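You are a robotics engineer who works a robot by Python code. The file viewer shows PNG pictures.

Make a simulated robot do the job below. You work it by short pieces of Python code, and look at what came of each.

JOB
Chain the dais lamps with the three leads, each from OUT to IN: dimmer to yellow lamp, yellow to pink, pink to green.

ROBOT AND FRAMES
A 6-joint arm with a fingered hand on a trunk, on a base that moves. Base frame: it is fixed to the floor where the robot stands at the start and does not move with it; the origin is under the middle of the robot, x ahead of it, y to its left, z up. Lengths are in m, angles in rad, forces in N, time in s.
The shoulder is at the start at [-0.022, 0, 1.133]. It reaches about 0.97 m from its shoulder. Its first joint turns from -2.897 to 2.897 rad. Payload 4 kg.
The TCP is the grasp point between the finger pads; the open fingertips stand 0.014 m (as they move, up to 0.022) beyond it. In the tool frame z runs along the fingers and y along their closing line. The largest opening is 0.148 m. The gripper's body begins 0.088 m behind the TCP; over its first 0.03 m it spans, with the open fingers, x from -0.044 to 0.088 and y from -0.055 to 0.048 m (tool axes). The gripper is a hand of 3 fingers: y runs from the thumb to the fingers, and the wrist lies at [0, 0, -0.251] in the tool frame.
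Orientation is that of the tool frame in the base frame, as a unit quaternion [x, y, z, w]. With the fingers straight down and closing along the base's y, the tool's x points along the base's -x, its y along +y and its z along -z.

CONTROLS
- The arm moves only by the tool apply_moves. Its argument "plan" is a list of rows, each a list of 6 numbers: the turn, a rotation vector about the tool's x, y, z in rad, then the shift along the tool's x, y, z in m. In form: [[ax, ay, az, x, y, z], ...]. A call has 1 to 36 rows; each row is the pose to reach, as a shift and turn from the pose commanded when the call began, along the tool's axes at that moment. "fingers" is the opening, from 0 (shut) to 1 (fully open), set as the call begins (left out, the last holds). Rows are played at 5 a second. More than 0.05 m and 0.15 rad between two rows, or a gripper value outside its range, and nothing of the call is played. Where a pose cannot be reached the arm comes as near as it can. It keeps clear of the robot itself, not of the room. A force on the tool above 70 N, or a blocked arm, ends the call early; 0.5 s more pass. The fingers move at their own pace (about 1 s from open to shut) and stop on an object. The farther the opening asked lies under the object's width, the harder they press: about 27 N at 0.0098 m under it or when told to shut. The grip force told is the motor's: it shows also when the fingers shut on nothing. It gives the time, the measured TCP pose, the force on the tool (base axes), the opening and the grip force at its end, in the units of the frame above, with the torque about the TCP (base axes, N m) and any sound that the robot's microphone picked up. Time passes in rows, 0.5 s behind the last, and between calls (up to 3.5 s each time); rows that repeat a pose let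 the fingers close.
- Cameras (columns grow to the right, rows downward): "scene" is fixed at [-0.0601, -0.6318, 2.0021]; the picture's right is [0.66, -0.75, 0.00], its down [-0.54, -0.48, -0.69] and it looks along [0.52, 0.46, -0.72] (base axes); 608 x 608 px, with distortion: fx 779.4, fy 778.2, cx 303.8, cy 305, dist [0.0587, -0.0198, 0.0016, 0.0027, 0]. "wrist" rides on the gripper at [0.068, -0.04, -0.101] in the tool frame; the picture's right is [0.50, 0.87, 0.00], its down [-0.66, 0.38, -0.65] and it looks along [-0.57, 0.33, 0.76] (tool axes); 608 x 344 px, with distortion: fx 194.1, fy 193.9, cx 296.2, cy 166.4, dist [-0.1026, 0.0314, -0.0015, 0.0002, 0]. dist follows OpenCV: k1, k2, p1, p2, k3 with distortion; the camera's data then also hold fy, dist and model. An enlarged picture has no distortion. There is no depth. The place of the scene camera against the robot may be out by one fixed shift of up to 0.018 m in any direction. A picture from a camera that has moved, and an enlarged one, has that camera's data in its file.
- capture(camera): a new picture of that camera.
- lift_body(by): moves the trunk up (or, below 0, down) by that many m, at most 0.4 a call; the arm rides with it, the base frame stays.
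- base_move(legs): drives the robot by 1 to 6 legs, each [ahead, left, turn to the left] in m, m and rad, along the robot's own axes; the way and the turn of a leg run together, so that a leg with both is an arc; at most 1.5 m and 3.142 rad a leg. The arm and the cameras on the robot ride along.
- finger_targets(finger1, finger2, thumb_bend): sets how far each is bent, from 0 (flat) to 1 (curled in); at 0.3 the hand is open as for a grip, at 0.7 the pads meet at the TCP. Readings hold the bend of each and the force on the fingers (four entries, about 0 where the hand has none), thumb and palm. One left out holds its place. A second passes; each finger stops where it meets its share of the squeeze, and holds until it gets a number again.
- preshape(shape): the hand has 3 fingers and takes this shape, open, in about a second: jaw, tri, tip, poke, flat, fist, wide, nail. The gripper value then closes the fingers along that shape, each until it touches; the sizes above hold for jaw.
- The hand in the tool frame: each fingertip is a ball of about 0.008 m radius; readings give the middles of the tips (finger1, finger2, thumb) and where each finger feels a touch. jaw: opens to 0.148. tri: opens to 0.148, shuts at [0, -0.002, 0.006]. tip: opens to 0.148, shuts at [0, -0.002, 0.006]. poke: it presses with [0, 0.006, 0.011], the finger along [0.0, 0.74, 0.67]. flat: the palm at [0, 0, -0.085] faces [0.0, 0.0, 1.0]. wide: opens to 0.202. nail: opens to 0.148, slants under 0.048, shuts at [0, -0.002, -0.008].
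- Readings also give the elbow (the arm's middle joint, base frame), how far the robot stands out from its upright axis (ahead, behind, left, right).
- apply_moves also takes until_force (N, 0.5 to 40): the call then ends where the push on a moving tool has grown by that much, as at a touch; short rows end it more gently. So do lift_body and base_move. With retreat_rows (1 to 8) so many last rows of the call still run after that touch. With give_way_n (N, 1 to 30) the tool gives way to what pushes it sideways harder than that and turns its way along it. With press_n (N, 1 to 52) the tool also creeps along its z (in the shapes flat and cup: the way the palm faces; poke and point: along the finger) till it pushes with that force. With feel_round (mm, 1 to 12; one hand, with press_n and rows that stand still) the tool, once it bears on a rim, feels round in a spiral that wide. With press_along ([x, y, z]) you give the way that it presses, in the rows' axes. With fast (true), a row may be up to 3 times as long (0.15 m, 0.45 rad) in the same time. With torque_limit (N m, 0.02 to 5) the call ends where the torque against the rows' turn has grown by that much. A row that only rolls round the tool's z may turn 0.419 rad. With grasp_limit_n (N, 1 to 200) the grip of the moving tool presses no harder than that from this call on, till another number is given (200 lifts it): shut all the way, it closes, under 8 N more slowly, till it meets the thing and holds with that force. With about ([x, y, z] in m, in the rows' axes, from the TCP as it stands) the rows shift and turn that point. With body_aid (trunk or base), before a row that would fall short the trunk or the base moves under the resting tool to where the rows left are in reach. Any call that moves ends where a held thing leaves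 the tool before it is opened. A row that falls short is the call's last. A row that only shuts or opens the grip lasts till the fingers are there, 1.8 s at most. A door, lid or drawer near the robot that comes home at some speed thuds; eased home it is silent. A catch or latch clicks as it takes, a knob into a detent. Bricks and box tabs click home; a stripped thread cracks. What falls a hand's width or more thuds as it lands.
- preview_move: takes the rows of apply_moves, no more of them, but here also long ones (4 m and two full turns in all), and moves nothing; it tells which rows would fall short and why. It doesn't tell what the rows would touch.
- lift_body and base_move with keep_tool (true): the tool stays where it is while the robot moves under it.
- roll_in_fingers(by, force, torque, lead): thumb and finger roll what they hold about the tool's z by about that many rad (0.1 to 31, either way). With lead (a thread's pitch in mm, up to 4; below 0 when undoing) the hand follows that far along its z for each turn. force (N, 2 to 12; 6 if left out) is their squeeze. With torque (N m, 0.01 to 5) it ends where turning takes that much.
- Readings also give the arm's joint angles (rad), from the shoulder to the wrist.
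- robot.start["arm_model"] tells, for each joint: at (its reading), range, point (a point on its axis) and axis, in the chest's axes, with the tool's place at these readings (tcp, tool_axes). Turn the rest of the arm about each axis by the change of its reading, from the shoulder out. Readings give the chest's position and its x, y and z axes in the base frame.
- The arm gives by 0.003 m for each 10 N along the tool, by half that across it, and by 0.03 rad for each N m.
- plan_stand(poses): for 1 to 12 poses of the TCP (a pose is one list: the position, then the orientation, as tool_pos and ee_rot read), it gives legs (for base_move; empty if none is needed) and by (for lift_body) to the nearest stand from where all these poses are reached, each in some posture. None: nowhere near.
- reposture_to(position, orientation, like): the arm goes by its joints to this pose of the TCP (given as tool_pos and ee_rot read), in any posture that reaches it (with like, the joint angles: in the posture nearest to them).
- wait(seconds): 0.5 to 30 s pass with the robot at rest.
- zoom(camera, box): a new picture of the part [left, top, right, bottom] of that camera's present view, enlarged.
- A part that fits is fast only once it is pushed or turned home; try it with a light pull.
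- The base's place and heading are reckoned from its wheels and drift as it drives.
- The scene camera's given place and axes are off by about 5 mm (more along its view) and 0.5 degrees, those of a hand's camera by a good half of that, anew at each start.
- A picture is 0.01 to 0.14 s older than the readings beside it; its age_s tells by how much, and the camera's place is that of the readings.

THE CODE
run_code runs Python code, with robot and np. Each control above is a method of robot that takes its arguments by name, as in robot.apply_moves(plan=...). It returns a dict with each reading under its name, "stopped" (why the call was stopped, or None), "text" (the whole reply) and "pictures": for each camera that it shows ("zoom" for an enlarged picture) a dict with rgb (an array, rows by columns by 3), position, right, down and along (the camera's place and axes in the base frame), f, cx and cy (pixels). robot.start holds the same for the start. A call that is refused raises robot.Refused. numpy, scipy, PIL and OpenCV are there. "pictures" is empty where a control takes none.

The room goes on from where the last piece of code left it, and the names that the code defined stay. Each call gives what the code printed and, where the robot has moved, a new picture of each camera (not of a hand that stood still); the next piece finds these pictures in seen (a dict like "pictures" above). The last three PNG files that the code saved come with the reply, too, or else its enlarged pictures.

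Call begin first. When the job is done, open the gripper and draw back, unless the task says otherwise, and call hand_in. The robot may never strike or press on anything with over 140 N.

Request:
begin()

```text
The code runs in /workdir/runs/start0.
time: 0.0
tool_pos: [0.2262, -0.3464, 1.0667]
ee_rot: [0.0, 1.0, -0.001, 0.0]
force: [-0.4, 0.1, 0.4]
ft_torque: [-0.03, -0.03, 0.0]
width: 0.1476
finger_force: 0.0
shape: jaw
bend: [0.3, 0.3, 0.3]
finger forces: [0.1, 0.0, 0.0, 0.1, 0.1, 0.0]
fingertips: [[0.0711, 0.041, 0.0055], [-0.071, 0.041, 0.0054], [0.0, -0.0824, 0.0066]]
joint angles: [0.998, 0.166, 0.0, 1.962, 0.127, 0.951, -2.639]
elbow: [0.0751, -0.081, 1.4869]
trunk travel left (down, up): [-0.282, 0.035]
robot x, y, heading: [-0.0007, -0.0, 0.003]
stands out: [0.309, 0.272, 0.352, 0.438]
chest position: [-0.0516, -0.0004, 1.137]
chest axes: [[0.9923, 0.0, -0.124], [0.0, 1.0, 0.0], [0.124, 0.0, 0.9923]]
at 0 s; pictures: scene, wrist
```

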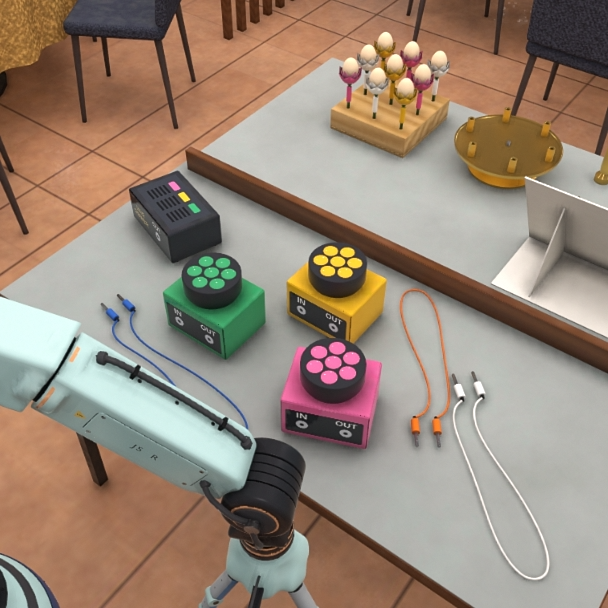

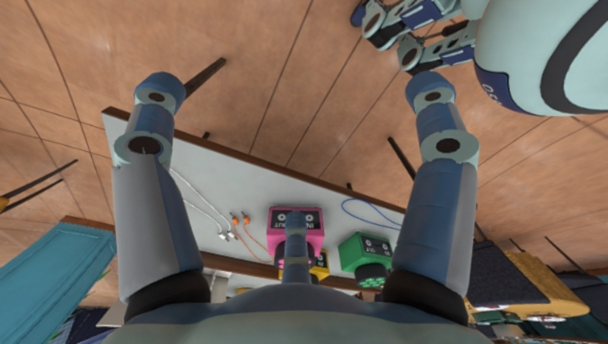

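```python
print(robot.start.keys())
print(robot.start['text'])
print(robot.start['arm_model'])
for k,v in robot.start['pictures'].items():
    print(k,{a:(b if a!='rgb' else b.shape) for a,b in v.items()})
from PIL import Image
def sv(p,name):
    Image.fromarray(np.asarray(p['rgb']).astype(np.uint8)).save(name)
z1=robot.zoom(camera='scene',box=[90,150,290,350])['pictures']['zoom'];sv(z1,'z1.png')
z2=robot.zoom(camera='scene',box=[250,230,410,390])['pictures']['zoom'];sv(z2,'z2.png')
z3=robot.zoom(camera='scene',box=[270,320,510,560])['pictures']['zoom'];sv(z3,'z3.png')
print({a:(b if a!='rgb' else b.shape) for a,b in z1.items()})
```

```text
dict_keys(['stopped', 'text', 'time', 'tool_pos', 'ee_rot', 'force', 'ft_torque', 'width', 'finger_force', 'shape', 'bend', 'finger forces', 'fingertips', 'joint angles', 'elbow', 'trunk travel left (down, up)', 'robot x, y, heading', 'stands out', 'chest position', 'chest axes', 'pictures', 'arm_model'])
time: 0.0
tool_pos: [0.2262, -0.3464, 1.0667]
ee_rot: [0.0, 1.0, -0.001, 0.0]
force: [-0.4, 0.1, 0.4]
ft_torque: [-0.03, -0.03, 0.0]
width: 0.1476
finger_force: 0.0
shape: jaw
bend: [0.3, 0.3, 0.3]
finger forces: [0.1, 0.0, 0.0, 0.1, 0.1, 0.0]
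fingertips: [[0.0711, 0.041, 0.0055], [-0.071, 0.041, 0.0054], [0.0, -0.0824, 0.0066]]
joint angles: [0.998, 0.166, 0.0, 1.962, 0.127, 0.951, -2.639]
elbow: [0.0751, -0.081, 1.4869]
trunk travel left (down, up): [-0.282, 0.035]
robot x, y, heading: [-0.0007, -0.0, 0.003]
stands out: [0.309, 0.272, 0.352, 0.438]
chest position: [-0.0516, -0.0004, 1.137]
chest axes: [[0.9923, 0.0, -0.124], [0.0, 1.0, 0.0], [0.124, 0.0, 0.9923]]
{'at': [0.9985, 0.16546, 0.0, 1.96105, 0.12706, 0.95051, -2.63946], 'range': [[-2.86234, 2.86234], [-1.46608, 2.05949], [0.0, 0.0], [0.03491, 2.56563], [-2.86234, 2.86234], [-2.00713, 2.00713], [-3.00197, 3.00197]], 'point': [[0.03, 0.0, -0.1675], [0.03, 0.0, 0.0], [0.04, -0.0155, 0.1108], [0.0837, -0.0834, 0.363], [0.1454, -0.1792, 0.337], [0.2536, -0.347, 0.213], [0.2622, -0.3471, 0.1435]], 'axis': [[0.0, 0.0, -1.0], [0.8407, 0.5416, 0.0], [0.0, 0.0, 0.0], [0.8407, 0.5416, 0.0], [0.4601, -0.7142, -0.5276], [0.8701, 0.481, 0.1077], [0.1235, -0.0012, -0.9923]], 'slides': [False, False, False, False, False, False, False], 'tcp': [0.2845, -0.3473, -0.0358], 'tool_axes': [[-0.9923, 0.0003, -0.1235], [0.0005, 1.0, -0.0012], [0.1235, -0.0012, -0.9923]]}
scene {'position': array([-0.0601, -0.6318,  2.0021]), 'right': array([ 0.6626, -0.749 ,  0.    ]), 'down': array([-0.539 , -0.4768, -0.6944]), 'along': array([ 0.5201,  0.4601, -0.7196]), 'f': 779.4, 'cx': 303.8, 'cy': 305.0, 'fy': 778.2, 'dist': array([ 0.0587, -0.0198,  0.0016,  0.0027,  0.    ]), 'model': 'radial', 'age_s': 0.032, 'rgb': (608, 608, 3)}
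wrist {'position': array([ 0.1569, -0.3857,  1.1686]), 'right': array([-4.993e-01,  8.664e-01, -1.000e-04]), 'down': array([0.656 , 0.3781, 0.6533]), 'along': array([ 0.566 ,  0.3262, -0.7571]), 'f': 194.1, 'cx': 296.2, 'cy': 166.4, 'fy': 193.9, 'dist': array([-0.1026,  0.0314, -0.0015,  0.0002,  0.    ]), 'model': 'radial', 'age_s': 0.022, 'rgb': (344, 608, 3)}
{'position': array([-0.0601, -0.6318,  2.0021]), 'right': array([ 0.6626, -0.749 ,  0.    ]), 'down': array([-0.539 , -0.4768, -0.6944]), 'along': array([ 0.5201,  0.4601, -0.7196]), 'f': 2368.3, 'cx': 649.0, 'cy': 471.0, 'age_s': 0.032, 'rgb': (608, 608, 3)}
at 0 s; pictures: z1.png, z2.png, z3.png
```

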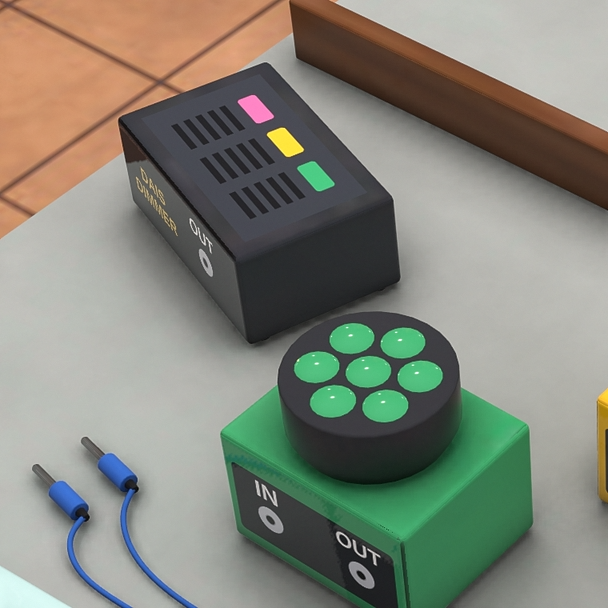

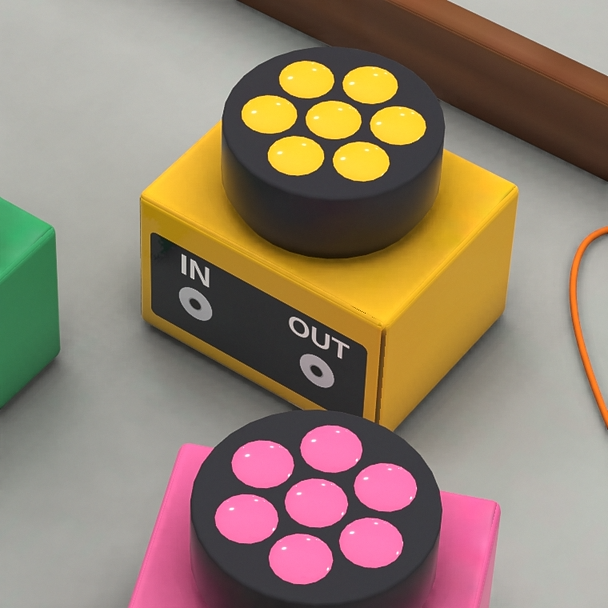

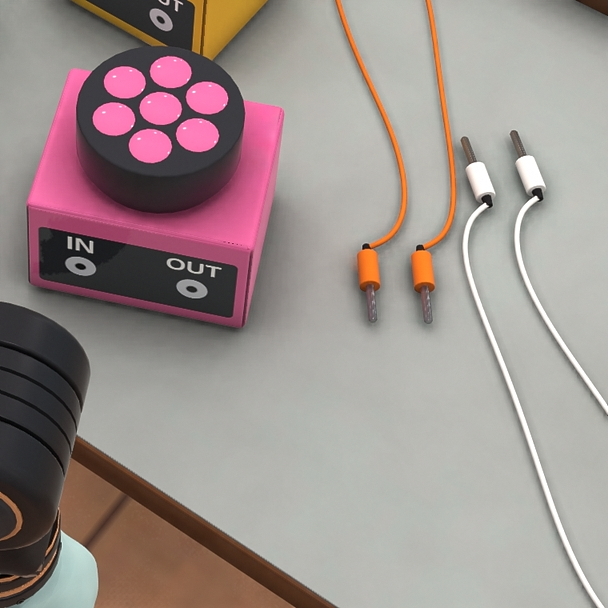

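```python
import cv2
from scipy.spatial.transform import Rotation as Rot
np.set_printoptions(precision=4,suppress=True,linewidth=160)
def K_of(p):
    return np.array([[p['f'],0,p['cx']],[0,p.get('fy',p['f']),p['cy']],[0,0,1.]])
def Rc(p):
    return np.array([p['right'],p['down'],p['along']],float)
def ray(p,u,v):
    d=np.array(p.get('dist',np.zeros(5)),float)
    xy=cv2.undistortPointsIter(np.array([[[u,v]]],float),K_of(p),d,None,None,(cv2.TERM_CRITERIA_COUNT|cv2.TERM_CRITERIA_EPS,100,1e-9))[0,0]
    r=Rc(p).T@np.array([xy[0],xy[1],1.]);return np.array(p['position'],float),r/np.linalg.norm(r)
def proj(p,X):
    X=np.atleast_2d(np.array(X,float));Xc=(X-p['position'])@Rc(p).T
    d=np.array(p.get('dist',np.zeros(5)),float)
    uv,_=cv2.projectPoints(Xc,np.zeros(3),np.zeros(3),K_of(p),d);return uv[:,0].squeeze()
def onz(p,u,v,z):
    o,r=ray(p,u,v);return o+r*(z-o[2])/r[2]
def tri(obs):
    A=np.zeros((3,3));b=np.zeros(3);rs=[]
    for p,u,v in obs:
        o,r=ray(p,u,v);M=np.eye(3)-np.outer(r,r);A+=M;b+=M@o;rs.append((o,r))
    X=np.linalg.solve(A,b)
    return X,[float(np.linalg.norm(np.cross(X-o,r))) for o,r in rs]
S0=robot.start['pictures']['scene'];W0=robot.start['pictures']['wrist']
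w1=robot.zoom(camera='wrist',box=[200,170,420,300])['pictures']['zoom'];sv(w1,'w1.png')
print(w1['rgb'].shape)
```

```text
(346, 608, 3)
at 0 s; pictures: w1.png
```

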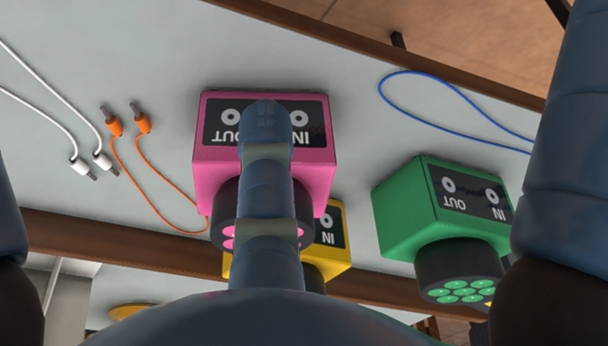

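```python
pts={'pinkIN':[(z3,81,266),(w1,299,119)],'pinkOUT':[(z3,192,289),(w1,231,117)],
'greenIN':[(z1,271,520),(w1,492,196)],'greenOUT':[(z1,361,576),(w1,448,184)],
'yelIN':[(z2,195,304),(w1,327,221)],
'or1':[(z3,370,270),(w1,142,123)],'or2':[(z3,423,270),(w1,115,127)],
'wh1':[(z3,480,181),(w1,103,161)],'wh2':[(z3,529,174),(w1,80,165)]}
for k,o in pts.items(): print(k,*tri(o))
```

```text
pinkIN [ 0.5604 -0.0935  0.835 ] [0.012065838593577986, 0.0120658385935781]
pinkOUT [ 0.5894 -0.1707  0.8442] [0.012701796313776053, 0.01270179631377584]
greenIN [0.5981 0.2813 0.8192] [0.009899148153949319, 0.009899148153949178]
greenOUT [0.6033 0.1963 0.8199] [0.011057611159110161, 0.01105761115911028]
yelIN [0.7762 0.0985 0.8333] [0.012825152596128006, 0.01282515259612815]
or1 [ 0.6977 -0.2469  0.8184] [0.01345095705976111, 0.01345095705976113]
or2 [ 0.7206 -0.2756  0.821 ] [0.012878009994099498, 0.012878009994099488]
wh1 [ 0.8178 -0.2612  0.8173] [0.013842963892156543, 0.0138429638921566]
wh2 [ 0.8468 -0.2858  0.8172] [0.014650121057346444, 0.01465012105734652]
at 0 s; pictures: none, as the robot has not moved
```

```python
last=robot.start
LOG=[]
def upd(r):
    global last
    last=r;LOG.append({k:v for k,v in r.items() if k not in('pictures',)});return r
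def pose():
    return np.array(last['tool_pos'],float),Rot.from_quat(last['ee_rot'])
def brief(r=None,tips=False):
    r=r or last
    print('t',r['time'],'pos',r['tool_pos'],'q',r['ee_rot'],'F',r['force'],'T',r['ft_torque'],'w',r['width'],'gf',r['finger_force'],'stop',r['stopped'])
    if tips: print('   bend',r['bend'],'tips',r['fingertips'],'ff',r['finger forces'])
    known=('time','tool_pos','ee_rot','force','ft_torque','width','finger_force','shape','bend','finger forces','fingertips','joint angles','elbow','trunk travel','robot x','stands out','chest')
    for l in r['text'].split('\n'):
        if l.strip() and not l.startswith(known): print('   >>',l)
def rows_to(wps,step=0.04,astep=0.12,start=None):
    p0,R0=start or pose();rows=[];pa,Ra=p0,R0
    for pb,Rb in wps:
        pb=pa if pb is None else np.array(pb,float);Rb=Ra if Rb is None else Rb
        rv=(Ra.inv()*Rb).as_rotvec()
        n=max(1,int(np.ceil(max(np.linalg.norm(pb-pa)/step,np.linalg.norm(rv)/astep))))
        for i in range(1,n+1):
            p=pa+(pb-pa)*i/n;R=Ra*Rot.from_rotvec(rv*i/n)
            rows.append(list((R0.inv()*R).as_rotvec())+list(R0.inv().apply(p-p0)))
        pa,Ra=pb,Rb
    return [[float(x) for x in r] for r in rows]
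def go(p=None,R=None,step=0.04,astep=0.12,hold=0,q=False,**kw):
    p0,R0=pose();p=p0 if p is None else np.array(p,float);R=R0 if R is None else R
    while True:
        rows=rows_to([(p,R)],step,astep)
        part=len(rows)+hold>36
        rows=rows[:36] if part else rows+[rows[-1]]*hold
        r=upd(robot.apply_moves(plan=rows,**kw))
        if r['stopped'] or not part: break
    if not q or r['stopped']: brief(r)
    return r
def prev(wps):
    r=robot.preview_move(plan=rows_to(wps,step=0.15,astep=0.4)[:36]);print(r['text']);return r
for sh in ['tip','nail','tri','jaw']:
    r=upd(robot.preshape(shape=sh));print(sh);brief(r,True)
    for f in [0.3,0.2,0.1,0.0]:
        r=upd(robot.apply_moves(plan=[[0]*6]*3,fingers=f));print(f,r['width'],r['bend'],r['fingertips'])
```

```text
tip
t 0.9 pos [0.2262, -0.3464, 1.0667] q [0.0, 1.0, -0.001, 0.0] F [0.1, -0.8, -0.7] T [0.01, 0.0, 0.0] w 0.1476 gf 0.1 stop None
   bend [0.3, 0.3, 0.3] tips [[0.0711, 0.041, 0.0055], [-0.071, 0.041, 0.0054], [0.0, -0.0824, 0.0066]] ff [0.0, 0.0, 0.0, 0.1, 0.0, 0.0]
0.3 0.045 [0.59, 0.59, 0.58] [[0.0246, 0.0148, 0.0046], [-0.0252, 0.015, 0.0041], [0.0, -0.0305, 0.0067]]
0.2 0.0292 [0.62, 0.62, 0.62] [[0.0194, 0.0113, 0.0061], [-0.0206, 0.0105, 0.0062], [-0.0001, -0.0224, 0.0065]]
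0.1 0.0149 [0.66, 0.66, 0.66] [[0.0127, 0.0076, 0.0063], [-0.0131, 0.0083, 0.0063], [0.0004, -0.0145, 0.0061]]
0.0 0.0 [0.71, 0.71, 0.7] [[0.0051, 0.0039, 0.0069], [-0.0048, 0.0028, 0.0062], [0.0, -0.005, 0.0053]]
nail
t 8.8 pos [0.2262, -0.3464, 1.0667] q [0.0, 1.0, -0.001, 0.0] F [-0.2, 0.6, 0.1] T [0.01, 0.01, 0.0] w 0.138 gf 0.1 stop None
   bend [0.34, 0.34, 0.33] tips [[0.0636, 0.0369, 0.0093], [-0.0646, 0.037, 0.0097], [0.0002, -0.0767, 0.0081]] ff [0.0, 0.1, 0.1, 0.0, 0.1, 0.1]
0.3 0.0429 [0.63, 0.63, 0.51] [[0.0252, 0.0144, -0.0092], [-0.0261, 0.0152, -0.0088], [0.0001, -0.0305, -0.0082]]
0.2 0.0296 [0.67, 0.67, 0.55] [[0.0194, 0.0113, -0.0076], [-0.0201, 0.0108, -0.0071], [-0.0008, -0.0228, -0.0075]]
0.1 0.0144 [0.72, 0.72, 0.59] [[0.0131, 0.0082, -0.0084], [-0.0126, 0.0072, -0.0084], [0.0002, -0.015, -0.0083]]
0.0 0.0 [0.75, 0.75, 0.84] [[0.0045, 0.0035, -0.0086], [-0.0053, 0.0039, -0.0091], [0.0002, -0.005, -0.0082]]
tri
t 16.9 pos [0.2262, -0.3464, 1.0667] q [0.0, 1.0, -0.001, 0.0] F [0.3, -0.4, 0.4] T [0.02, -0.01, 0.0] w 0.1421 gf 0.0 stop None
   bend [0.32, 0.32, 0.32] tips [[0.0676, 0.0391, 0.0068], [-0.0679, 0.0394, 0.0072], [0.0001, -0.0778, 0.0066]] ff [0.0, 0.0, 0.0, 0.1, 0.1, 0.0]
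0.3 0.0448 [0.58, 0.58, 0.58] [[0.0266, 0.015, 0.0053], [-0.0262, 0.0152, 0.0055], [0.0, -0.0299, 0.0063]]
0.2 0.0293 [0.62, 0.62, 0.62] [[0.018, 0.0111, 0.0061], [-0.0193, 0.011, 0.0058], [0.0005, -0.0214, 0.0059]]
0.1 0.0144 [0.66, 0.66, 0.66] [[0.0135, 0.0078, 0.0055], [-0.0143, 0.0084, 0.0069], [-0.0004, -0.015, 0.0059]]
0.0 0.0 [0.71, 0.71, 0.7] [[0.0049, 0.0042, 0.0067], [-0.0059, 0.0048, 0.0054], [-0.0004, -0.0044, 0.0044]]
jaw
t 24.6 pos [0.2262, -0.3464, 1.0667] q [0.0, 1.0, -0.001, 0.0] F [-0.1, 0.3, -0.5] T [0.0, -0.01, 0.0] w 0.1411 gf 0.1 stop None
   bend [0.33, 0.32, 0.32] tips [[0.0659, 0.0384, 0.0085], [-0.067, 0.0389, 0.0081], [0.0007, -0.0768, 0.0087]] ff [0.0, 0.1, 0.0, 0.0, 0.1, 0.0]
0.3 0.0437 [0.59, 0.59, 0.58] [[0.0248, 0.0138, 0.0065], [-0.0252, 0.0141, 0.0054], [-0.0003, -0.0299, 0.0064]]
0.2 0.0281 [0.62, 0.63, 0.62] [[0.0193, 0.011, 0.0058], [-0.018, 0.0113, 0.0063], [0.0002, -0.0219, 0.0064]]
0.1 0.0144 [0.67, 0.67, 0.66] [[0.0123, 0.0084, 0.0051], [-0.0131, 0.0072, 0.0064], [0.0001, -0.0149, 0.0062]]
0.0 0.0002 [0.71, 0.71, 0.7] [[0.0046, 0.0024, 0.0056], [-0.0052, 0.0046, 0.0059], [-0.0003, -0.0051, 0.005]]
at 31 s; pictures: scene, wrist
```

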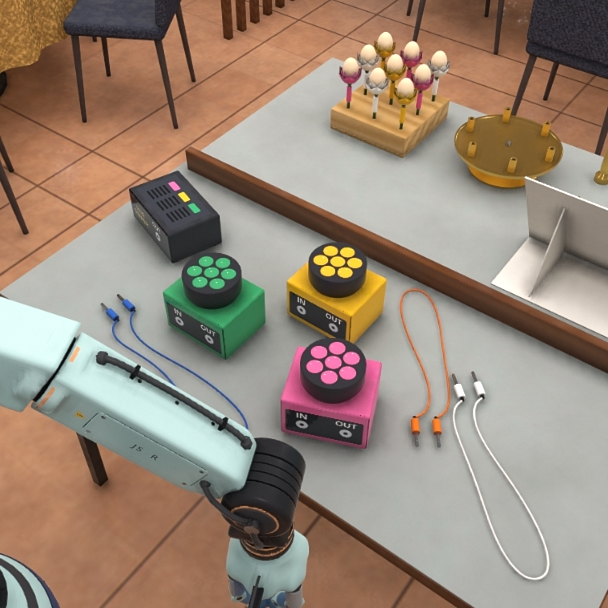

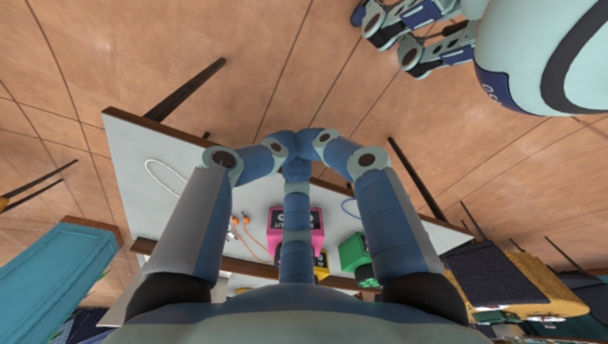

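```python
for n,(u,v) in {'edgeA':(305,497),'edgeB':(470,606),'corner_farleft':(187,165),'left':(0,275),'rail_r':(608,372),'blue1':(111,313),'blue2':(127,303),'blue_loop':(247,430),'or_loop':(415,290),'wh_loop':(535,580),'dim_c':(173,262)}.items():
    print(n,onz(S0,u,v,0.81))
print(onz(W0,104,108,0.79),onz(W0,402,208,0.79))
upd(robot.apply_moves(plan=[[0]*6]*3,fingers=1.0))
Rdown=Rot.from_quat([0,1,0,0])
prev([([0.45,-0.25,1.1],Rdown),([0.5,0.0,1.1],Rdown),([0.5,0.25,1.1],Rdown)])
```

```text
edgeA [ 0.4604 -0.1738  0.81  ]
edgeB [ 0.4891 -0.4855  0.81  ]
corner_farleft [0.9775 0.6867 0.81  ]
left [0.4285 0.6912 0.81  ]
rail_r [ 1.0574 -0.4316  0.81  ]
blue1 [0.5157 0.4186 0.81  ]
blue2 [0.5567 0.4163 0.81  ]
blue_loop [ 0.4929 -0.0031  0.81  ]
or_loop [ 0.9946 -0.0196  0.81  ]
wh_loop [ 0.592  -0.5383  0.81  ]
dim_c [0.7076 0.4394 0.81  ]
[ 0.5044 -0.6702  0.79  ] [0.4233 0.1708 0.79  ]
every row is in reach
fingertips at the last pose, as now bent (base frame): [[0.429, 0.29, 1.094], [0.571, 0.29, 1.094], [0.5, 0.166, 1.094]]
at 33 s; pictures: scene, wrist
```

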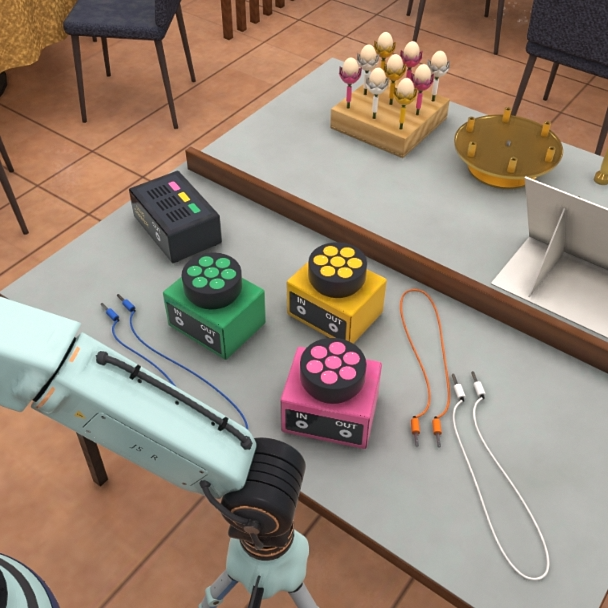

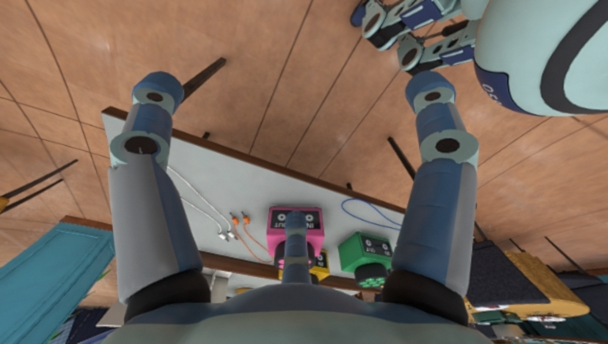

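```python
V={}
def snap(name,cam='wrist',box=None,save=True):
    if box is None: p=robot.capture(camera=cam)['pictures'][cam]
    else: p=robot.zoom(camera=cam,box=[int(b) for b in box])['pictures']['zoom']
    p=dict(p);p['tool']=pose();V[name]=p
    if save: sv(p,name+'.png')
    return p
go([0.50,-0.30,1.02],Rdown)
snap('a0',save=False);snap('a1',box=[150,60,450,300])
go([0.50,0.0,1.02],Rdown)
snap('b0',save=False);snap('b1',box=[150,60,450,300])
go([0.48,0.28,1.02],Rdown)
snap('c0',save=False);snap('c1',box=[150,60,450,300])
```

```text
t 35.0 pos [0.5005, -0.3015, 1.0198] q [0.0, 1.0, 0.0, -0.004] F [0.3, -0.9, -0.1] T [0.04, 0.06, 0.0] w 0.1474 gf 0.1 stop None
   >> joints allow a turn about the tool's z of: [5.061, -0.873]
t 37.1 pos [0.5006, 0.0025, 1.0204] q [0.001, 1.0, -0.003, 0.004] F [-0.3, 0.5, 0.0] T [0.0, -0.01, -0.02] w 0.1474 gf 0.0 stop None
   >> joints allow a turn about the tool's z of: [4.538, -1.396]
t 38.9 pos [0.4754, 0.2781, 1.0198] q [0.001, 1.0, 0.004, -0.001] F [-0.2, 0.4, 0.7] T [0.02, 0.05, -0.02] w 0.1474 gf 0.1 stop None
   >> joints allow a turn about the tool's z of: [4.014, -1.92]
at 39 s; pictures: scene, wrist, a1.png, b1.png, c1.png
```

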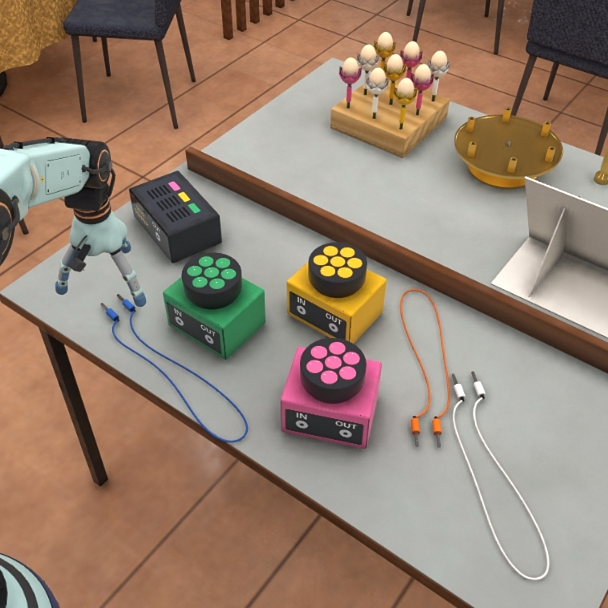

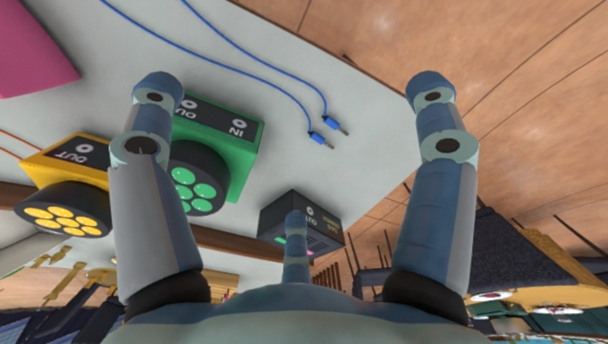

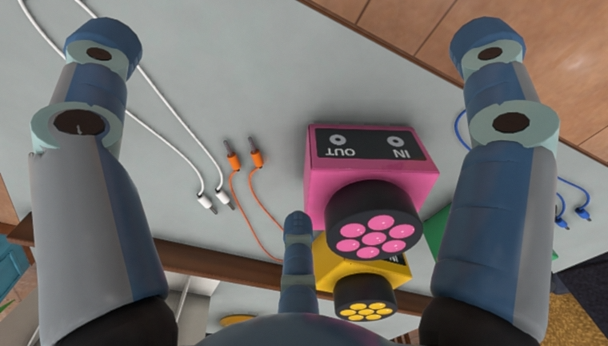

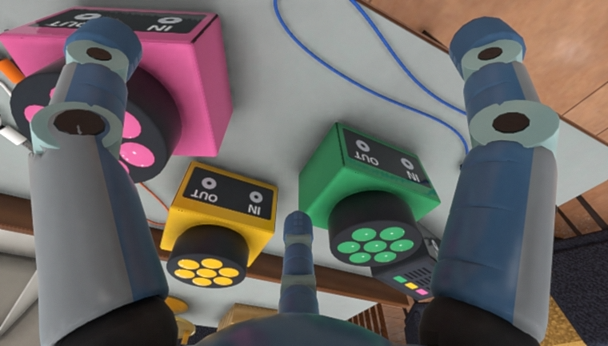

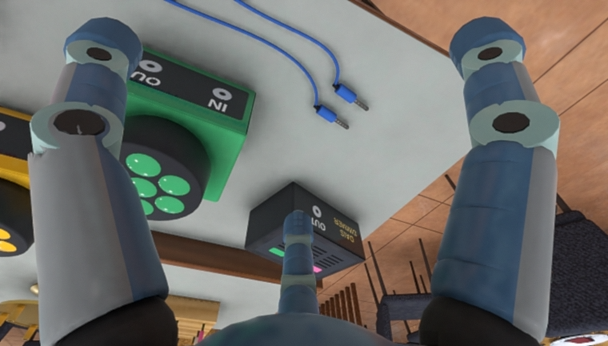

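```python
a1,b1,c1=V['a1'],V['b1'],V['c1']
Wp={'pinkIN':[(w1,299,119),(a1,396,142),(b1,169,19)],'pinkOUT':[(w1,231,117),(a1,338,139)],
'greenIN':[(w1,492,196),(b1,407,164),(c1,221,94)],'greenOUT':[(w1,448,184),(b1,362,146),(c1,150,66)],
'yelIN':[(w1,327,221),(b1,256,197)],
'or1':[(w1,142,123),(a1,256,158)],'or2':[(w1,115,127),(a1,234,162)],
'wh1':[(w1,103,161),(a1,223,197)],'wh2':[(w1,80,165),(a1,205,202)],
'bl1':[(a1,583,213),(c1,345,94)],'bl2':[(a1,562,223),(c1,327,114)]}
Sp={k:v[0] for k,v in pts.items()};Sp['bl1']=(z1,68,497);Sp['bl2']=(z1,118,471)
P={}
for k,o in Wp.items():
    P[k],e=tri(o);print(k,P[k],np.round(e,4))
from scipy.optimize import least_squares
def adj(p,x):
    q=dict(p);q['position']=np.array(p['position'])+x[:3];R=Rot.from_rotvec(x[3:6])
    for a in('right','down','along'): q[a]=R.apply(p[a])
    return q
def res(x):
    out=[]
    for k in P:
        p,u,v=Sp[k];o,r=ray(adj(p,x),u,v);out+=list(np.cross(P[k]-o,r)/0.003)
    return np.r_[out,x[:3]/0.012,x[3:]/0.009]
s=least_squares(res,np.zeros(6));SX=s.x;print(SX,np.abs(s.fun).max())
for k in P:
    p,u,v=Sp[k];print(k,*tri(Wp[k]+[(adj(p,SX),u,v)]))
print('dimOUT',tri([(adj(z1,SX),206,263),(c1,317,211)]))
print('yelOUT',tri([(adj(z2,SX),317,371),(b1,209,183)]))
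```

```text
pinkIN [ 0.5545 -0.1135  0.8442] [0.0016 0.0008 0.001 ]
pinkOUT [ 0.593  -0.1828  0.8408] [0.0004 0.0004]
greenIN [0.5818 0.2372 0.8411] [0.002  0.0014 0.0011]
greenOUT [0.5882 0.1572 0.8405] [0.002  0.0014 0.001 ]
yelIN [0.766  0.0733 0.8426] [0.0016 0.0016]
or1 [ 0.7153 -0.2562  0.8029] [0.0006 0.0006]
or2 [ 0.7413 -0.2847  0.8037] [0.0006 0.0006]
wh1 [ 0.8457 -0.2695  0.7979] [0.0001 0.0001]
wh2 [ 0.8884 -0.2943  0.7906] [0.0001 0.0001]
bl1 [0.5207 0.3824 0.8044] [0.0011 0.0011]
bl2 [0.5594 0.3785 0.8062] [0.0004 0.0004]
[-0.0058 -0.0101  0.0058 -0.0152 -0.0069 -0.0029] 1.951018412504261
pinkIN [ 0.555  -0.1138  0.844 ] [0.002000101935790791, 0.0007658887483397704, 0.0005735070204230049, 0.0015195464487860295]
pinkOUT [ 0.5944 -0.1829  0.84  ] [0.0010622246049550965, 0.0009815982902611623, 0.0018107822043295144]
greenIN [0.5815 0.2372 0.8412] [0.0018546712351142926, 0.0015431657106522215, 0.0012789107492050809, 0.0007079268404596381]
greenOUT [0.5878 0.1573 0.8406] [0.0017976996061067534, 0.0017034789106526145, 0.001156453192513604, 0.0010232837412425836]
yelIN [0.7685 0.0747 0.8413] [0.001969803172607279, 0.0015783169764299503, 0.0007979830669868416]
or1 [ 0.718  -0.2556  0.8008] [0.0006920983476668755, 0.0008089863794135095, 0.000419465949047823]
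or2 [ 0.7438 -0.2845  0.8017] [0.0009269839522233465, 0.0005511188102114803, 0.000505358189888689]
wh1 [ 0.8429 -0.27    0.7996] [0.00025489160124407654, 0.00033170999290396046, 0.00013943656569995847]
wh2 [ 0.8742 -0.2953  0.7992] [0.001493553538354028, 0.001294150217712662, 0.0011877962462739468]
bl1 [0.5209 0.383  0.8047] [0.001526124319414845, 0.0010437407555278601, 0.0012159244026464866]
bl2 [0.5596 0.3779 0.8063] [0.0006890827579879045, 0.0006356915013110204, 0.000896250959990407]
dimOUT (array([0.7232, 0.4641, 0.841 ]), [0.00038025150459779553, 0.0003802515045981656])
yelOUT (array([ 0.7745, -0.0067,  0.843 ]), [0.0006484664507594438, 0.0006484664507594542])
at 39 s; pictures: none, as the robot has not moved
```

```python
from PIL import ImageDraw
def ortho(p,z,xr=(0.38,1.08),yr=(-0.6,0.7),s=800):
    H=int((xr[1]-xr[0])*s);W=int((yr[1]-yr[0])*s)
    xs=xr[1]-np.arange(H)/s;ys=yr[1]-np.arange(W)/s
    X,Y=np.meshgrid(xs,ys,indexing='ij');uv=proj(p,np.c_[X.ravel(),Y.ravel(),np.full(X.size,z)]).reshape(H,W,2).astype(np.float32)
    return cv2.remap(np.asarray(p['rgb']).astype(np.uint8),uv[...,0],uv[...,1],cv2.INTER_CUBIC)
def grid(im,xr=(0.38,1.08),yr=(-0.6,0.7),s=800,d=0.1):
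    I=Image.fromarray(im);D=ImageDraw.Draw(I)
    for x in np.arange(np.ceil(xr[0]/d)*d,xr[1],d):
        v=(xr[1]-x)*s;D.line([0,v,I.width,v],fill=(255,255,0),width=1);D.text((2,v),'%.2f'%x,fill=(255,0,0))
    for y in np.arange(np.ceil(yr[0]/d)*d,yr[1],d):
        u=(yr[1]-y)*s;D.line([u,0,u,I.height],fill=(255,255,0),width=1);D.text((u,2),'%.2f'%y,fill=(255,0,0))
    return I
S1=adj(seen['scene'],SX)
grid(ortho(S1,0.797)).save('o.png')
def plen(pp,z=0.797):
    X=np.array([onz(S1,u,v,z) for u,v in pp]);return np.linalg.norm(np.diff(X,axis=0),axis=1).sum()
print('blue',plen([(115,319),(113,330),(120,342),(140,354),(165,374),(185,400),(203,428),(220,440),(237,441),(247,431),(243,414),(225,395),(195,373),(160,354),(140,340),(132,325),(132,310)]))
print('orange',plen([(416,416),(428,411),(430,395),(424,372),(412,345),(402,318),(402,298),(413,289),(428,295),(438,318),(444,350),(448,385),(447,406),(437,417)]))
print('white',plen([(462,400),(454,412),(458,435),(472,475),(488,520),(505,558),(522,575),(538,579),(548,568),(544,542),(527,505),(503,470),(482,440),(474,415),(480,398)]))
```

```text
blue 0.87401051561628
orange 0.7394025973599364
white 0.7722031426299787
at 39 s; pictures: o.png
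```

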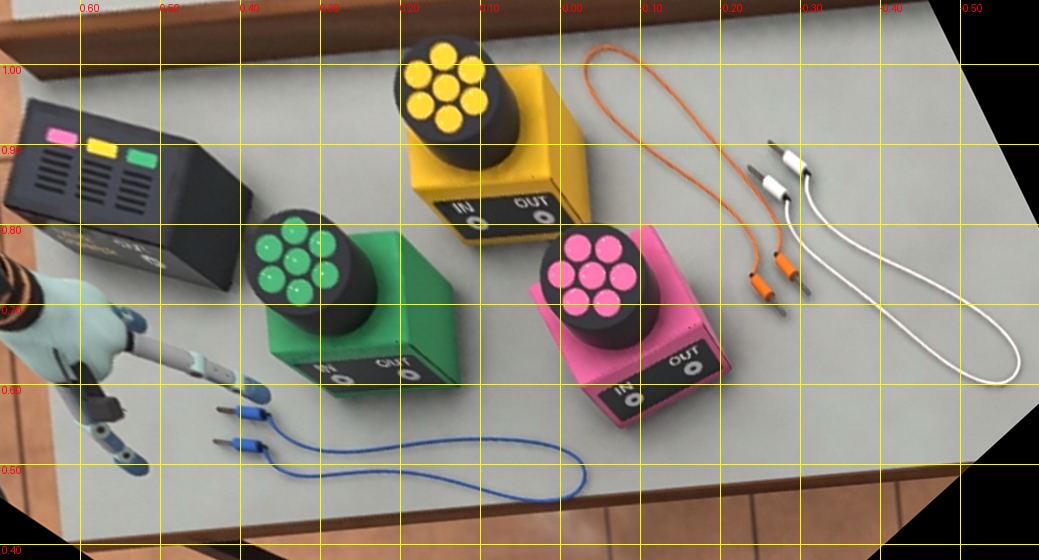

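```python
go([0.42,-0.15,1.15],Rdown)
for b in [0.0,0.15,0.3,0.45,0.55,0.6,0.65,0.7,0.75,0.8,0.9,1.0]:
    r=upd(robot.finger_targets(finger1=0.3,finger2=b,thumb_bend=0.3));print(b,r['bend'],r['fingertips'][1],r['finger forces'])
r=upd(robot.finger_targets(finger1=0.64,thumb_bend=0.64));brief(r,True)
```

```text
t 41.8 pos [0.4236, -0.1508, 1.1526] q [-0.004, 1.0, 0.003, 0.001] F [0.1, 0.2, 0.9] T [-0.03, 0.03, 0.02] w 0.1474 gf 0.1 stop None
   >> joints allow a turn about the tool's z of: [4.887, -1.047]
0.0 [0.3, 0.0, 0.15] [-0.096, 0.0556, -0.0121] [0.1, 0.0, 0.0, 0.1, 0.0, 0.0]
0.15 [0.3, 0.13, 0.16] [-0.0874, 0.0504, -0.0049] [0.0, 0.1, 0.0, 0.0, 0.0, 0.0]
0.3 [0.3, 0.3, 0.27] [-0.0708, 0.0412, 0.006] [0.0, 0.1, 0.0, 0.0, 0.0, 0.1]
0.45 [0.3, 0.42, 0.31] [-0.0503, 0.0299, 0.0073] [0.0, 0.0, 0.1, 0.0, 0.0, 0.1]
0.55 [0.3, 0.55, 0.32] [-0.0312, 0.018, 0.0059] [0.0, 0.1, 0.0, 0.0, 0.1, 0.0]
0.6 [0.3, 0.6, 0.31] [-0.0233, 0.0131, 0.0066] [0.1, 0.1, 0.0, 0.0, 0.0, 0.0]
0.65 [0.3, 0.65, 0.31] [-0.0147, 0.0072, 0.0065] [0.0, 0.0, 0.1, 0.1, 0.0, 0.1]
0.7 [0.3, 0.7, 0.3] [-0.0076, 0.0043, 0.0056] [0.0, 0.0, 0.0, 0.0, 0.0, 0.1]
0.75 [0.3, 0.75, 0.31] [0.0014, -0.0003, 0.0002] [0.0, 0.0, 0.0, 0.1, 0.1, 0.0]
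0.8 [0.3, 0.8, 0.3] [0.0067, -0.0044, -0.0078] [0.1, 0.1, 0.0, 0.1, 0.0, 0.0]
0.9 [0.3, 0.89, 0.3] [0.0144, -0.0079, -0.025] [0.1, 0.0, 0.0, 0.0, 0.1, 0.0]
1.0 [0.3, 1.0, 0.3] [0.0177, -0.0103, -0.045] [0.0, 0.1, 0.0, 0.0, 0.0, 0.0]
t 55.5 pos [0.4237, -0.1505, 1.1528] q [-0.002, 1.0, 0.002, 0.0] F [0.1, 0.5, -0.6] T [-0.03, 0.0, 0.03] w 0.0276 gf 0.1 stop None
   bend [0.62, 1.0, 0.33] tips [[0.0193, 0.011, 0.0086], [0.0177, -0.0103, -0.045], [0.0001, -0.0268, 0.0099]] ff [0.2, 0.0, 0.0, 0.0, 0.0, 0.1]
   >> mean force: [0.05, -0.15, -0.15]
at 55 s; pictures: scene, wrist
```

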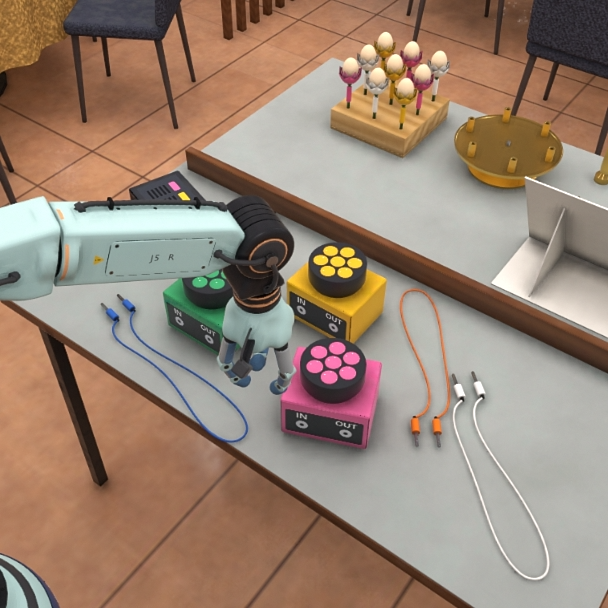

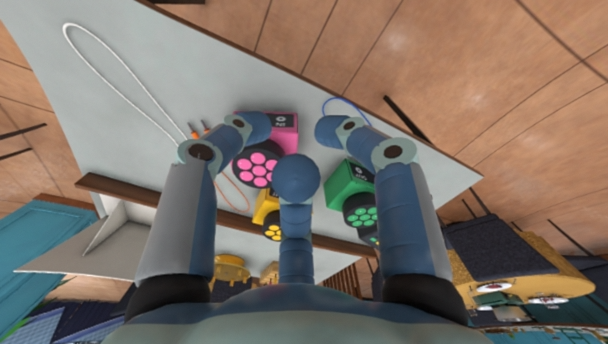

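```python
def Rtool(pin_az,tilt,pin_tool_az):
    # pin_az: base azimuth of pin direction; tilt: hand leans back (rad); pin_tool_az: azimuth in tool xy of the 'front' side
    d=np.array([np.cos(pin_az),np.sin(pin_az),0]);up=np.array([0,0,1.])
    z=-up*np.cos(tilt)+d*np.sin(tilt);f=d*np.cos(tilt)+up*np.sin(tilt);s=np.cross(z,f)
    c,sn=np.cos(pin_tool_az),np.sin(pin_tool_az)
    x=c*f-sn*s;y=sn*f+c*s
    return Rot.from_matrix(np.c_[x,y,z])
D=np.deg2rad
upd(robot.finger_targets(finger1=0.5,thumb_bend=0.5));upd(robot.finger_targets(finger2=0.65))
upd(robot.finger_targets(finger1=0.65,thumb_bend=0.65))
R=Rtool(D(-40),D(35),D(150));prev([([0.45,-0.25,1.15],R)])
R=Rtool(D(-40),D(60),D(150))
Rs=Rtool(D(-120),D(35),D(90));prev([([0.35,-0.25,1.15],Rs)])
Rs=Rtool(D(-48),D(70),D(180));prev([([0.45,-0.3,1.15],Rs)])
```

```text
every row is in reach
fingertips at the last pose, as now bent (base frame): [[0.458, -0.236, 1.14], [0.464, -0.261, 1.155], [0.439, -0.259, 1.14]]
would fall short: row 4, 5, 6, 7 (row 4: joint 6 at its end (1 is at the shoulder); short by 0.017 m and 0.332 rad; another posture of the arm reaches the last pose; with body_aid the robot looks for a place from which the rows are in reach)
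fingertips at the last pose, as now bent (base frame): [[0.358, -0.266, 1.15], [0.332, -0.251, 1.15], [0.356, -0.241, 1.135]]
every row is in reach
fingertips at the last pose, as now bent (base frame): [[0.458, -0.294, 1.134], [0.465, -0.302, 1.162], [0.442, -0.315, 1.148]]
at 59 s; pictures: scene, wrist
```

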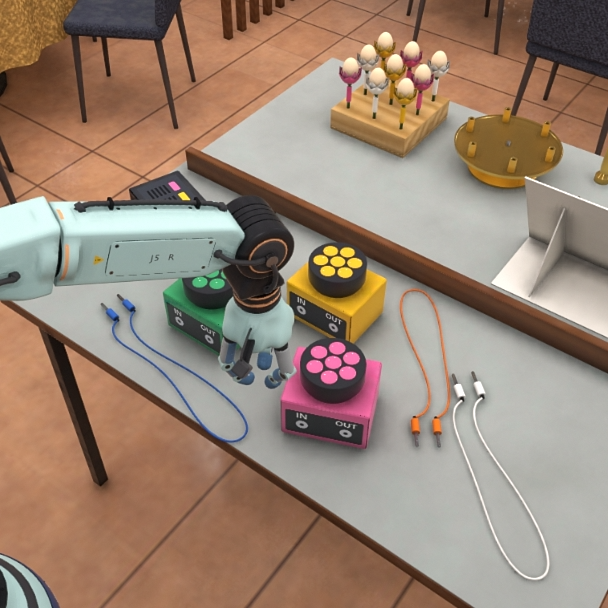

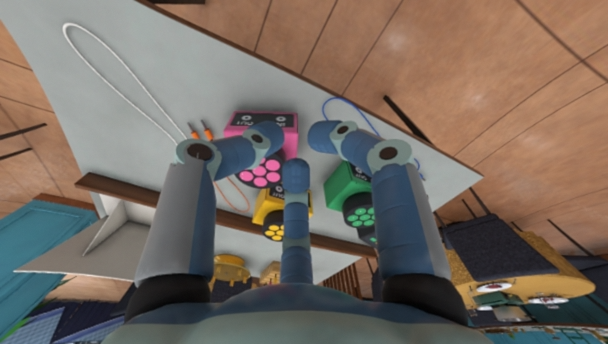

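```python
def totool(p,tp=None):
    t,R=tp or p.get('tool') or pose();q=dict(p);q['position']=R.inv().apply(np.array(p['position'])-t)
    for a in('right','down','along'): q[a]=R.inv().apply(p[a])
    return q
wt=totool(seen['wrist']);print(wt['position'],last['fingertips'],last['bend'])
def onplane(p,u,v,n,d):
    o,r=ray(p,u,v);n=np.array(n,float);return o+r*(d-o@n)/(r@n)
n1=np.array([0.5,-0.866,0]);e1=np.array([0.866,0.5,0])
for nm,uv,h in [('th mid',(200,152),0.01),('th dist',(258,138),0.009),('th tip',(268,137),0),('th base',(170,280),0.0)]:
    print(nm,onplane(wt,*uv,[1,0,0],h))
for nm,uv,h in [('f1 mid',(388,153),0.01),('f1 dist',(343,130),0.009),('f1 tip',(324,137),0),('f1 base',(420,280),0.0)]:
    X=onplane(wt,*uv,n1,h);print(nm,X@e1,X[2])
go([0.45,-0.3,1.15],Rs)
S=adj(robot.capture(camera='scene')['pictures']['scene'],SX);u,v=proj(S,pose()[0]+pose()[1].apply([0,0,-0.07]));print(u,v)
snap('h1','scene',[u-80,v-80,u+80,v+80])
```

```text
[ 0.0682 -0.0382 -0.1028] [[0.0149, 0.0084, 0.0059], [-0.0154, 0.0086, 0.0067], [0.0001, -0.0172, 0.0056]] [0.65, 0.65, 0.65]
th mid [ 0.01   -0.0489 -0.042 ]
th dist [ 0.009  -0.0279 -0.0141]
th tip [ 0.     -0.0202  0.0054]
th base [ 0.     -0.0401 -0.0851]
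f1 mid 0.0488456667690008 -0.04236030765774008
f1 dist 0.03528663962056976 -0.011695118906551963
f1 tip 0.021804256608863495 0.004279622635603747
f1 base 0.0413590550127114 -0.08509184399163917
t 62.5 pos [0.4496, -0.2996, 1.1494] q [0.332, 0.748, -0.236, 0.525] F [-0.1, -0.8, -0.8] T [0.01, 0.02, -0.04] w 0.0151 gf 0.1 stop None
   >> joints allow a turn about the tool's z of: [1.745, -4.189]
307.03997590431425 406.7897661084873
at 62 s; pictures: scene, wrist, h1.png
```

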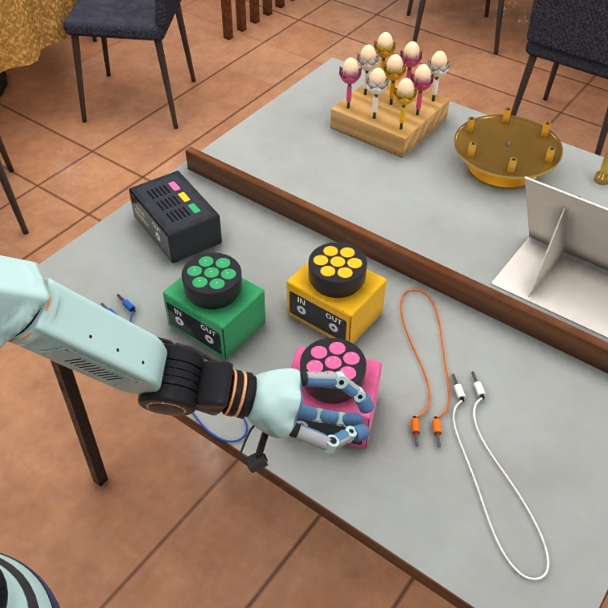

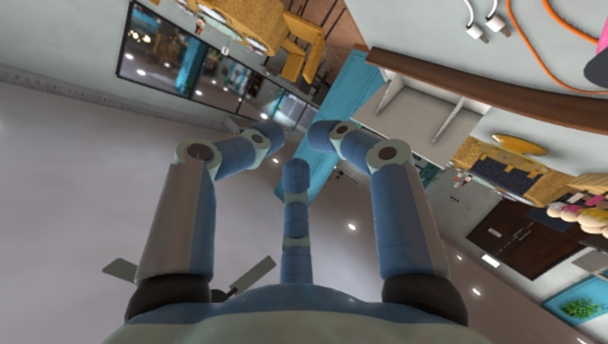

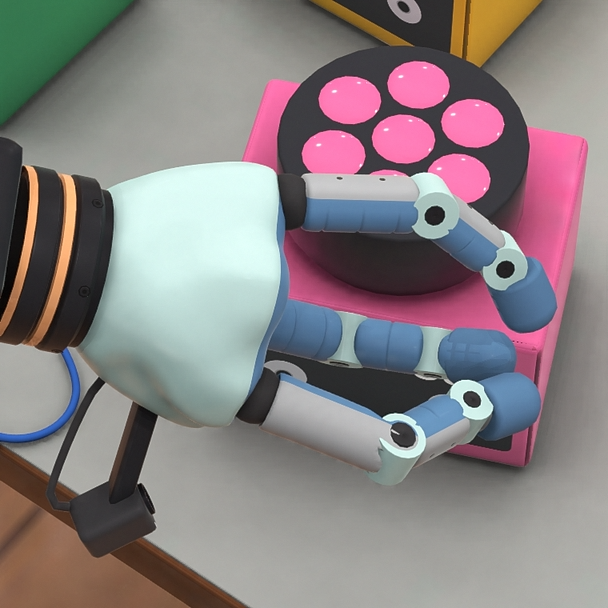

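```python
go([0.45,-0.1,1.12],Rdown,q=True)
upd(robot.finger_targets(finger1=0.4,thumb_bend=0.4));upd(robot.finger_targets(finger2=1.0))
def RT(az,tilt): return Rtool(D(az),D(tilt),D(-30))
print((Rdown.inv()*RT(210,0)).magnitude())
go([0.48,0.2,1.05],RT(120,0),q=True)
prev([([0.53,0.37,0.95],RT(84,25)),([0.53,0.38,0.81],RT(84,25))])
for nm,ps in {'dim':[[0.70,0.47,0.841],RT(-17,25)],'yIN':[[0.745,0.073,0.841],RT(5,25)],'yOUT':[[0.752,-0.009,0.841],RT(5,25)],'pIN':[[0.535,-0.125,0.841],RT(30,25)],'or':[[0.745,-0.28,0.805],RT(217,20)],'wh':[[0.875,-0.295,0.805],RT(48,25)]}.items():
    r=robot.plan_stand(poses=[list(map(float,ps[0]))+list(map(float,ps[1].as_quat()))]);print(nm,r['text'])
```

```text
2.220446049250313e-16
every row is in reach
fingertips at the last pose, as now bent (base frame): [[0.588, 0.405, 0.822], [0.53, 0.38, 0.863], [0.488, 0.408, 0.823]]
dim legs: [[0.15, 0.225, 0.0]]
by: 0.0
yIN legs: [[0.15, 0.0, 0.0]]
by: 0.0
yOUT legs: [[0.15, 0.0, 0.0]]
by: 0.0
pIN legs: []
by: 0.0
or legs: [[0.3, -0.075, 0.0]]
by: 0.0
wh legs: [[0.3, -0.15, 0.0]]
by: 0.0
at 71 s; pictures: scene, wrist
```

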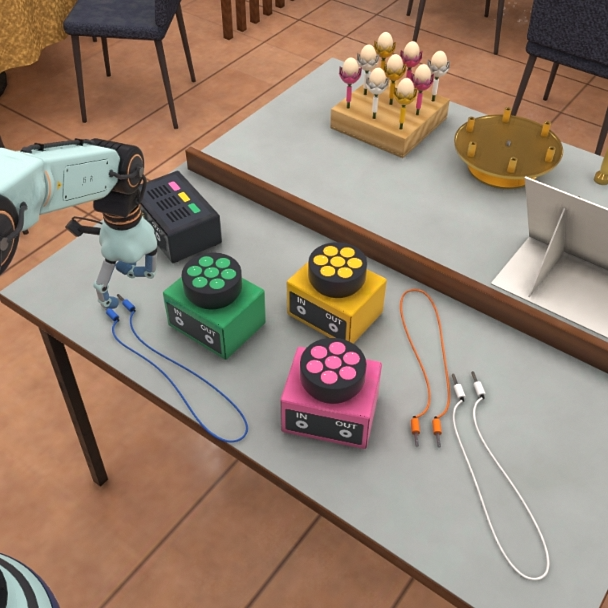

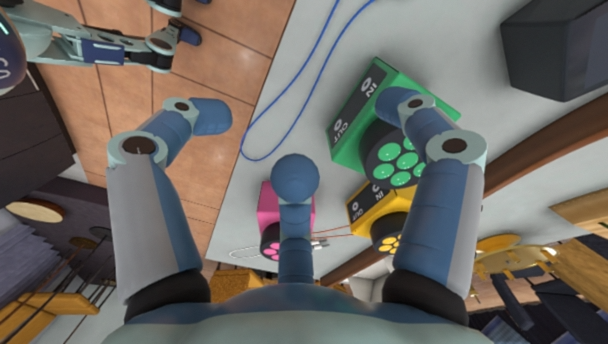

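```python
def PS(p,R): return list(map(float,p))+list(map(float,R.as_quat()))
poses=[PS([0.70,0.47,0.841],RT(-17,30)),PS([0.66,0.48,0.95],RT(-17,30)),PS([0.745,0.073,0.841],RT(5,25)),PS([0.70,0.073,1.0],RT(5,25)),PS([0.52,0.38,0.805],RT(84,25)),PS([0.56,0.38,0.805],RT(84,25))]
print(robot.plan_stand(poses=poses)['text'])
print(last['stands out'],last['chest position'],last['robot x, y, heading'],last['joint angles'],last['elbow'])
```

```text
legs: [[0.15, 0.15, 0.0]]
by: 0.0
[0.536, 0.272, 0.352, 0.26] [-0.0527, 0.0004, 1.1375] [-0.0007, -0.0, 0.003] [-0.396, 0.415, 0.0, 1.557, -0.054, 1.061, 0.419] [0.1896, 0.0725, 1.4391]
at 71 s; pictures: scene, wrist
```

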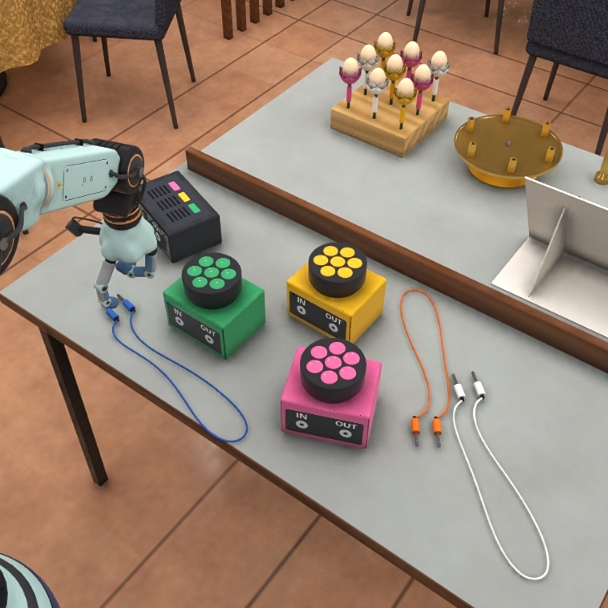

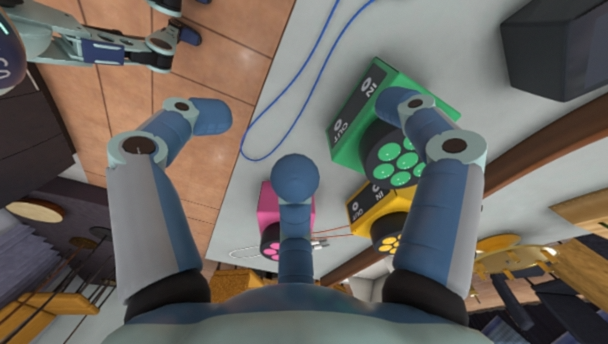

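```python
r=upd(robot.base_move(legs=[[0.15,0.15,0.0]]));brief(r);print(r['robot x, y, heading'],r['stands out'])
go([0.53,0.36,0.93],RT(84,25))
p=snap('d0',save=False);p=snap('d1',box=[196,40,396,200])
print(robot.capture(camera='scene')['pictures']['scene']['position'])
```

```text
t 73.6 pos [0.6277, 0.352, 1.0494] q [0.705, 0.71, -0.003, -0.002] F [0.4, 0.7, 0.3] T [0.02, -0.01, -0.05] w 0.0844 gf 0.0 stop None
[0.1493, 0.1464, 0.001] [0.536, 0.272, 0.352, 0.26]
t 75.4 pos [0.5304, 0.3606, 0.9289] q [0.869, 0.444, 0.12, -0.18] F [-0.5, -0.8, -0.1] T [-0.01, -0.01, -0.02] w 0.0844 gf 0.0 stop None
   >> joints allow a turn about the tool's z of: [2.793, -2.967]
[-0.0601 -0.6318  2.0021]
at 75 s; pictures: scene, wrist, d1.png
```

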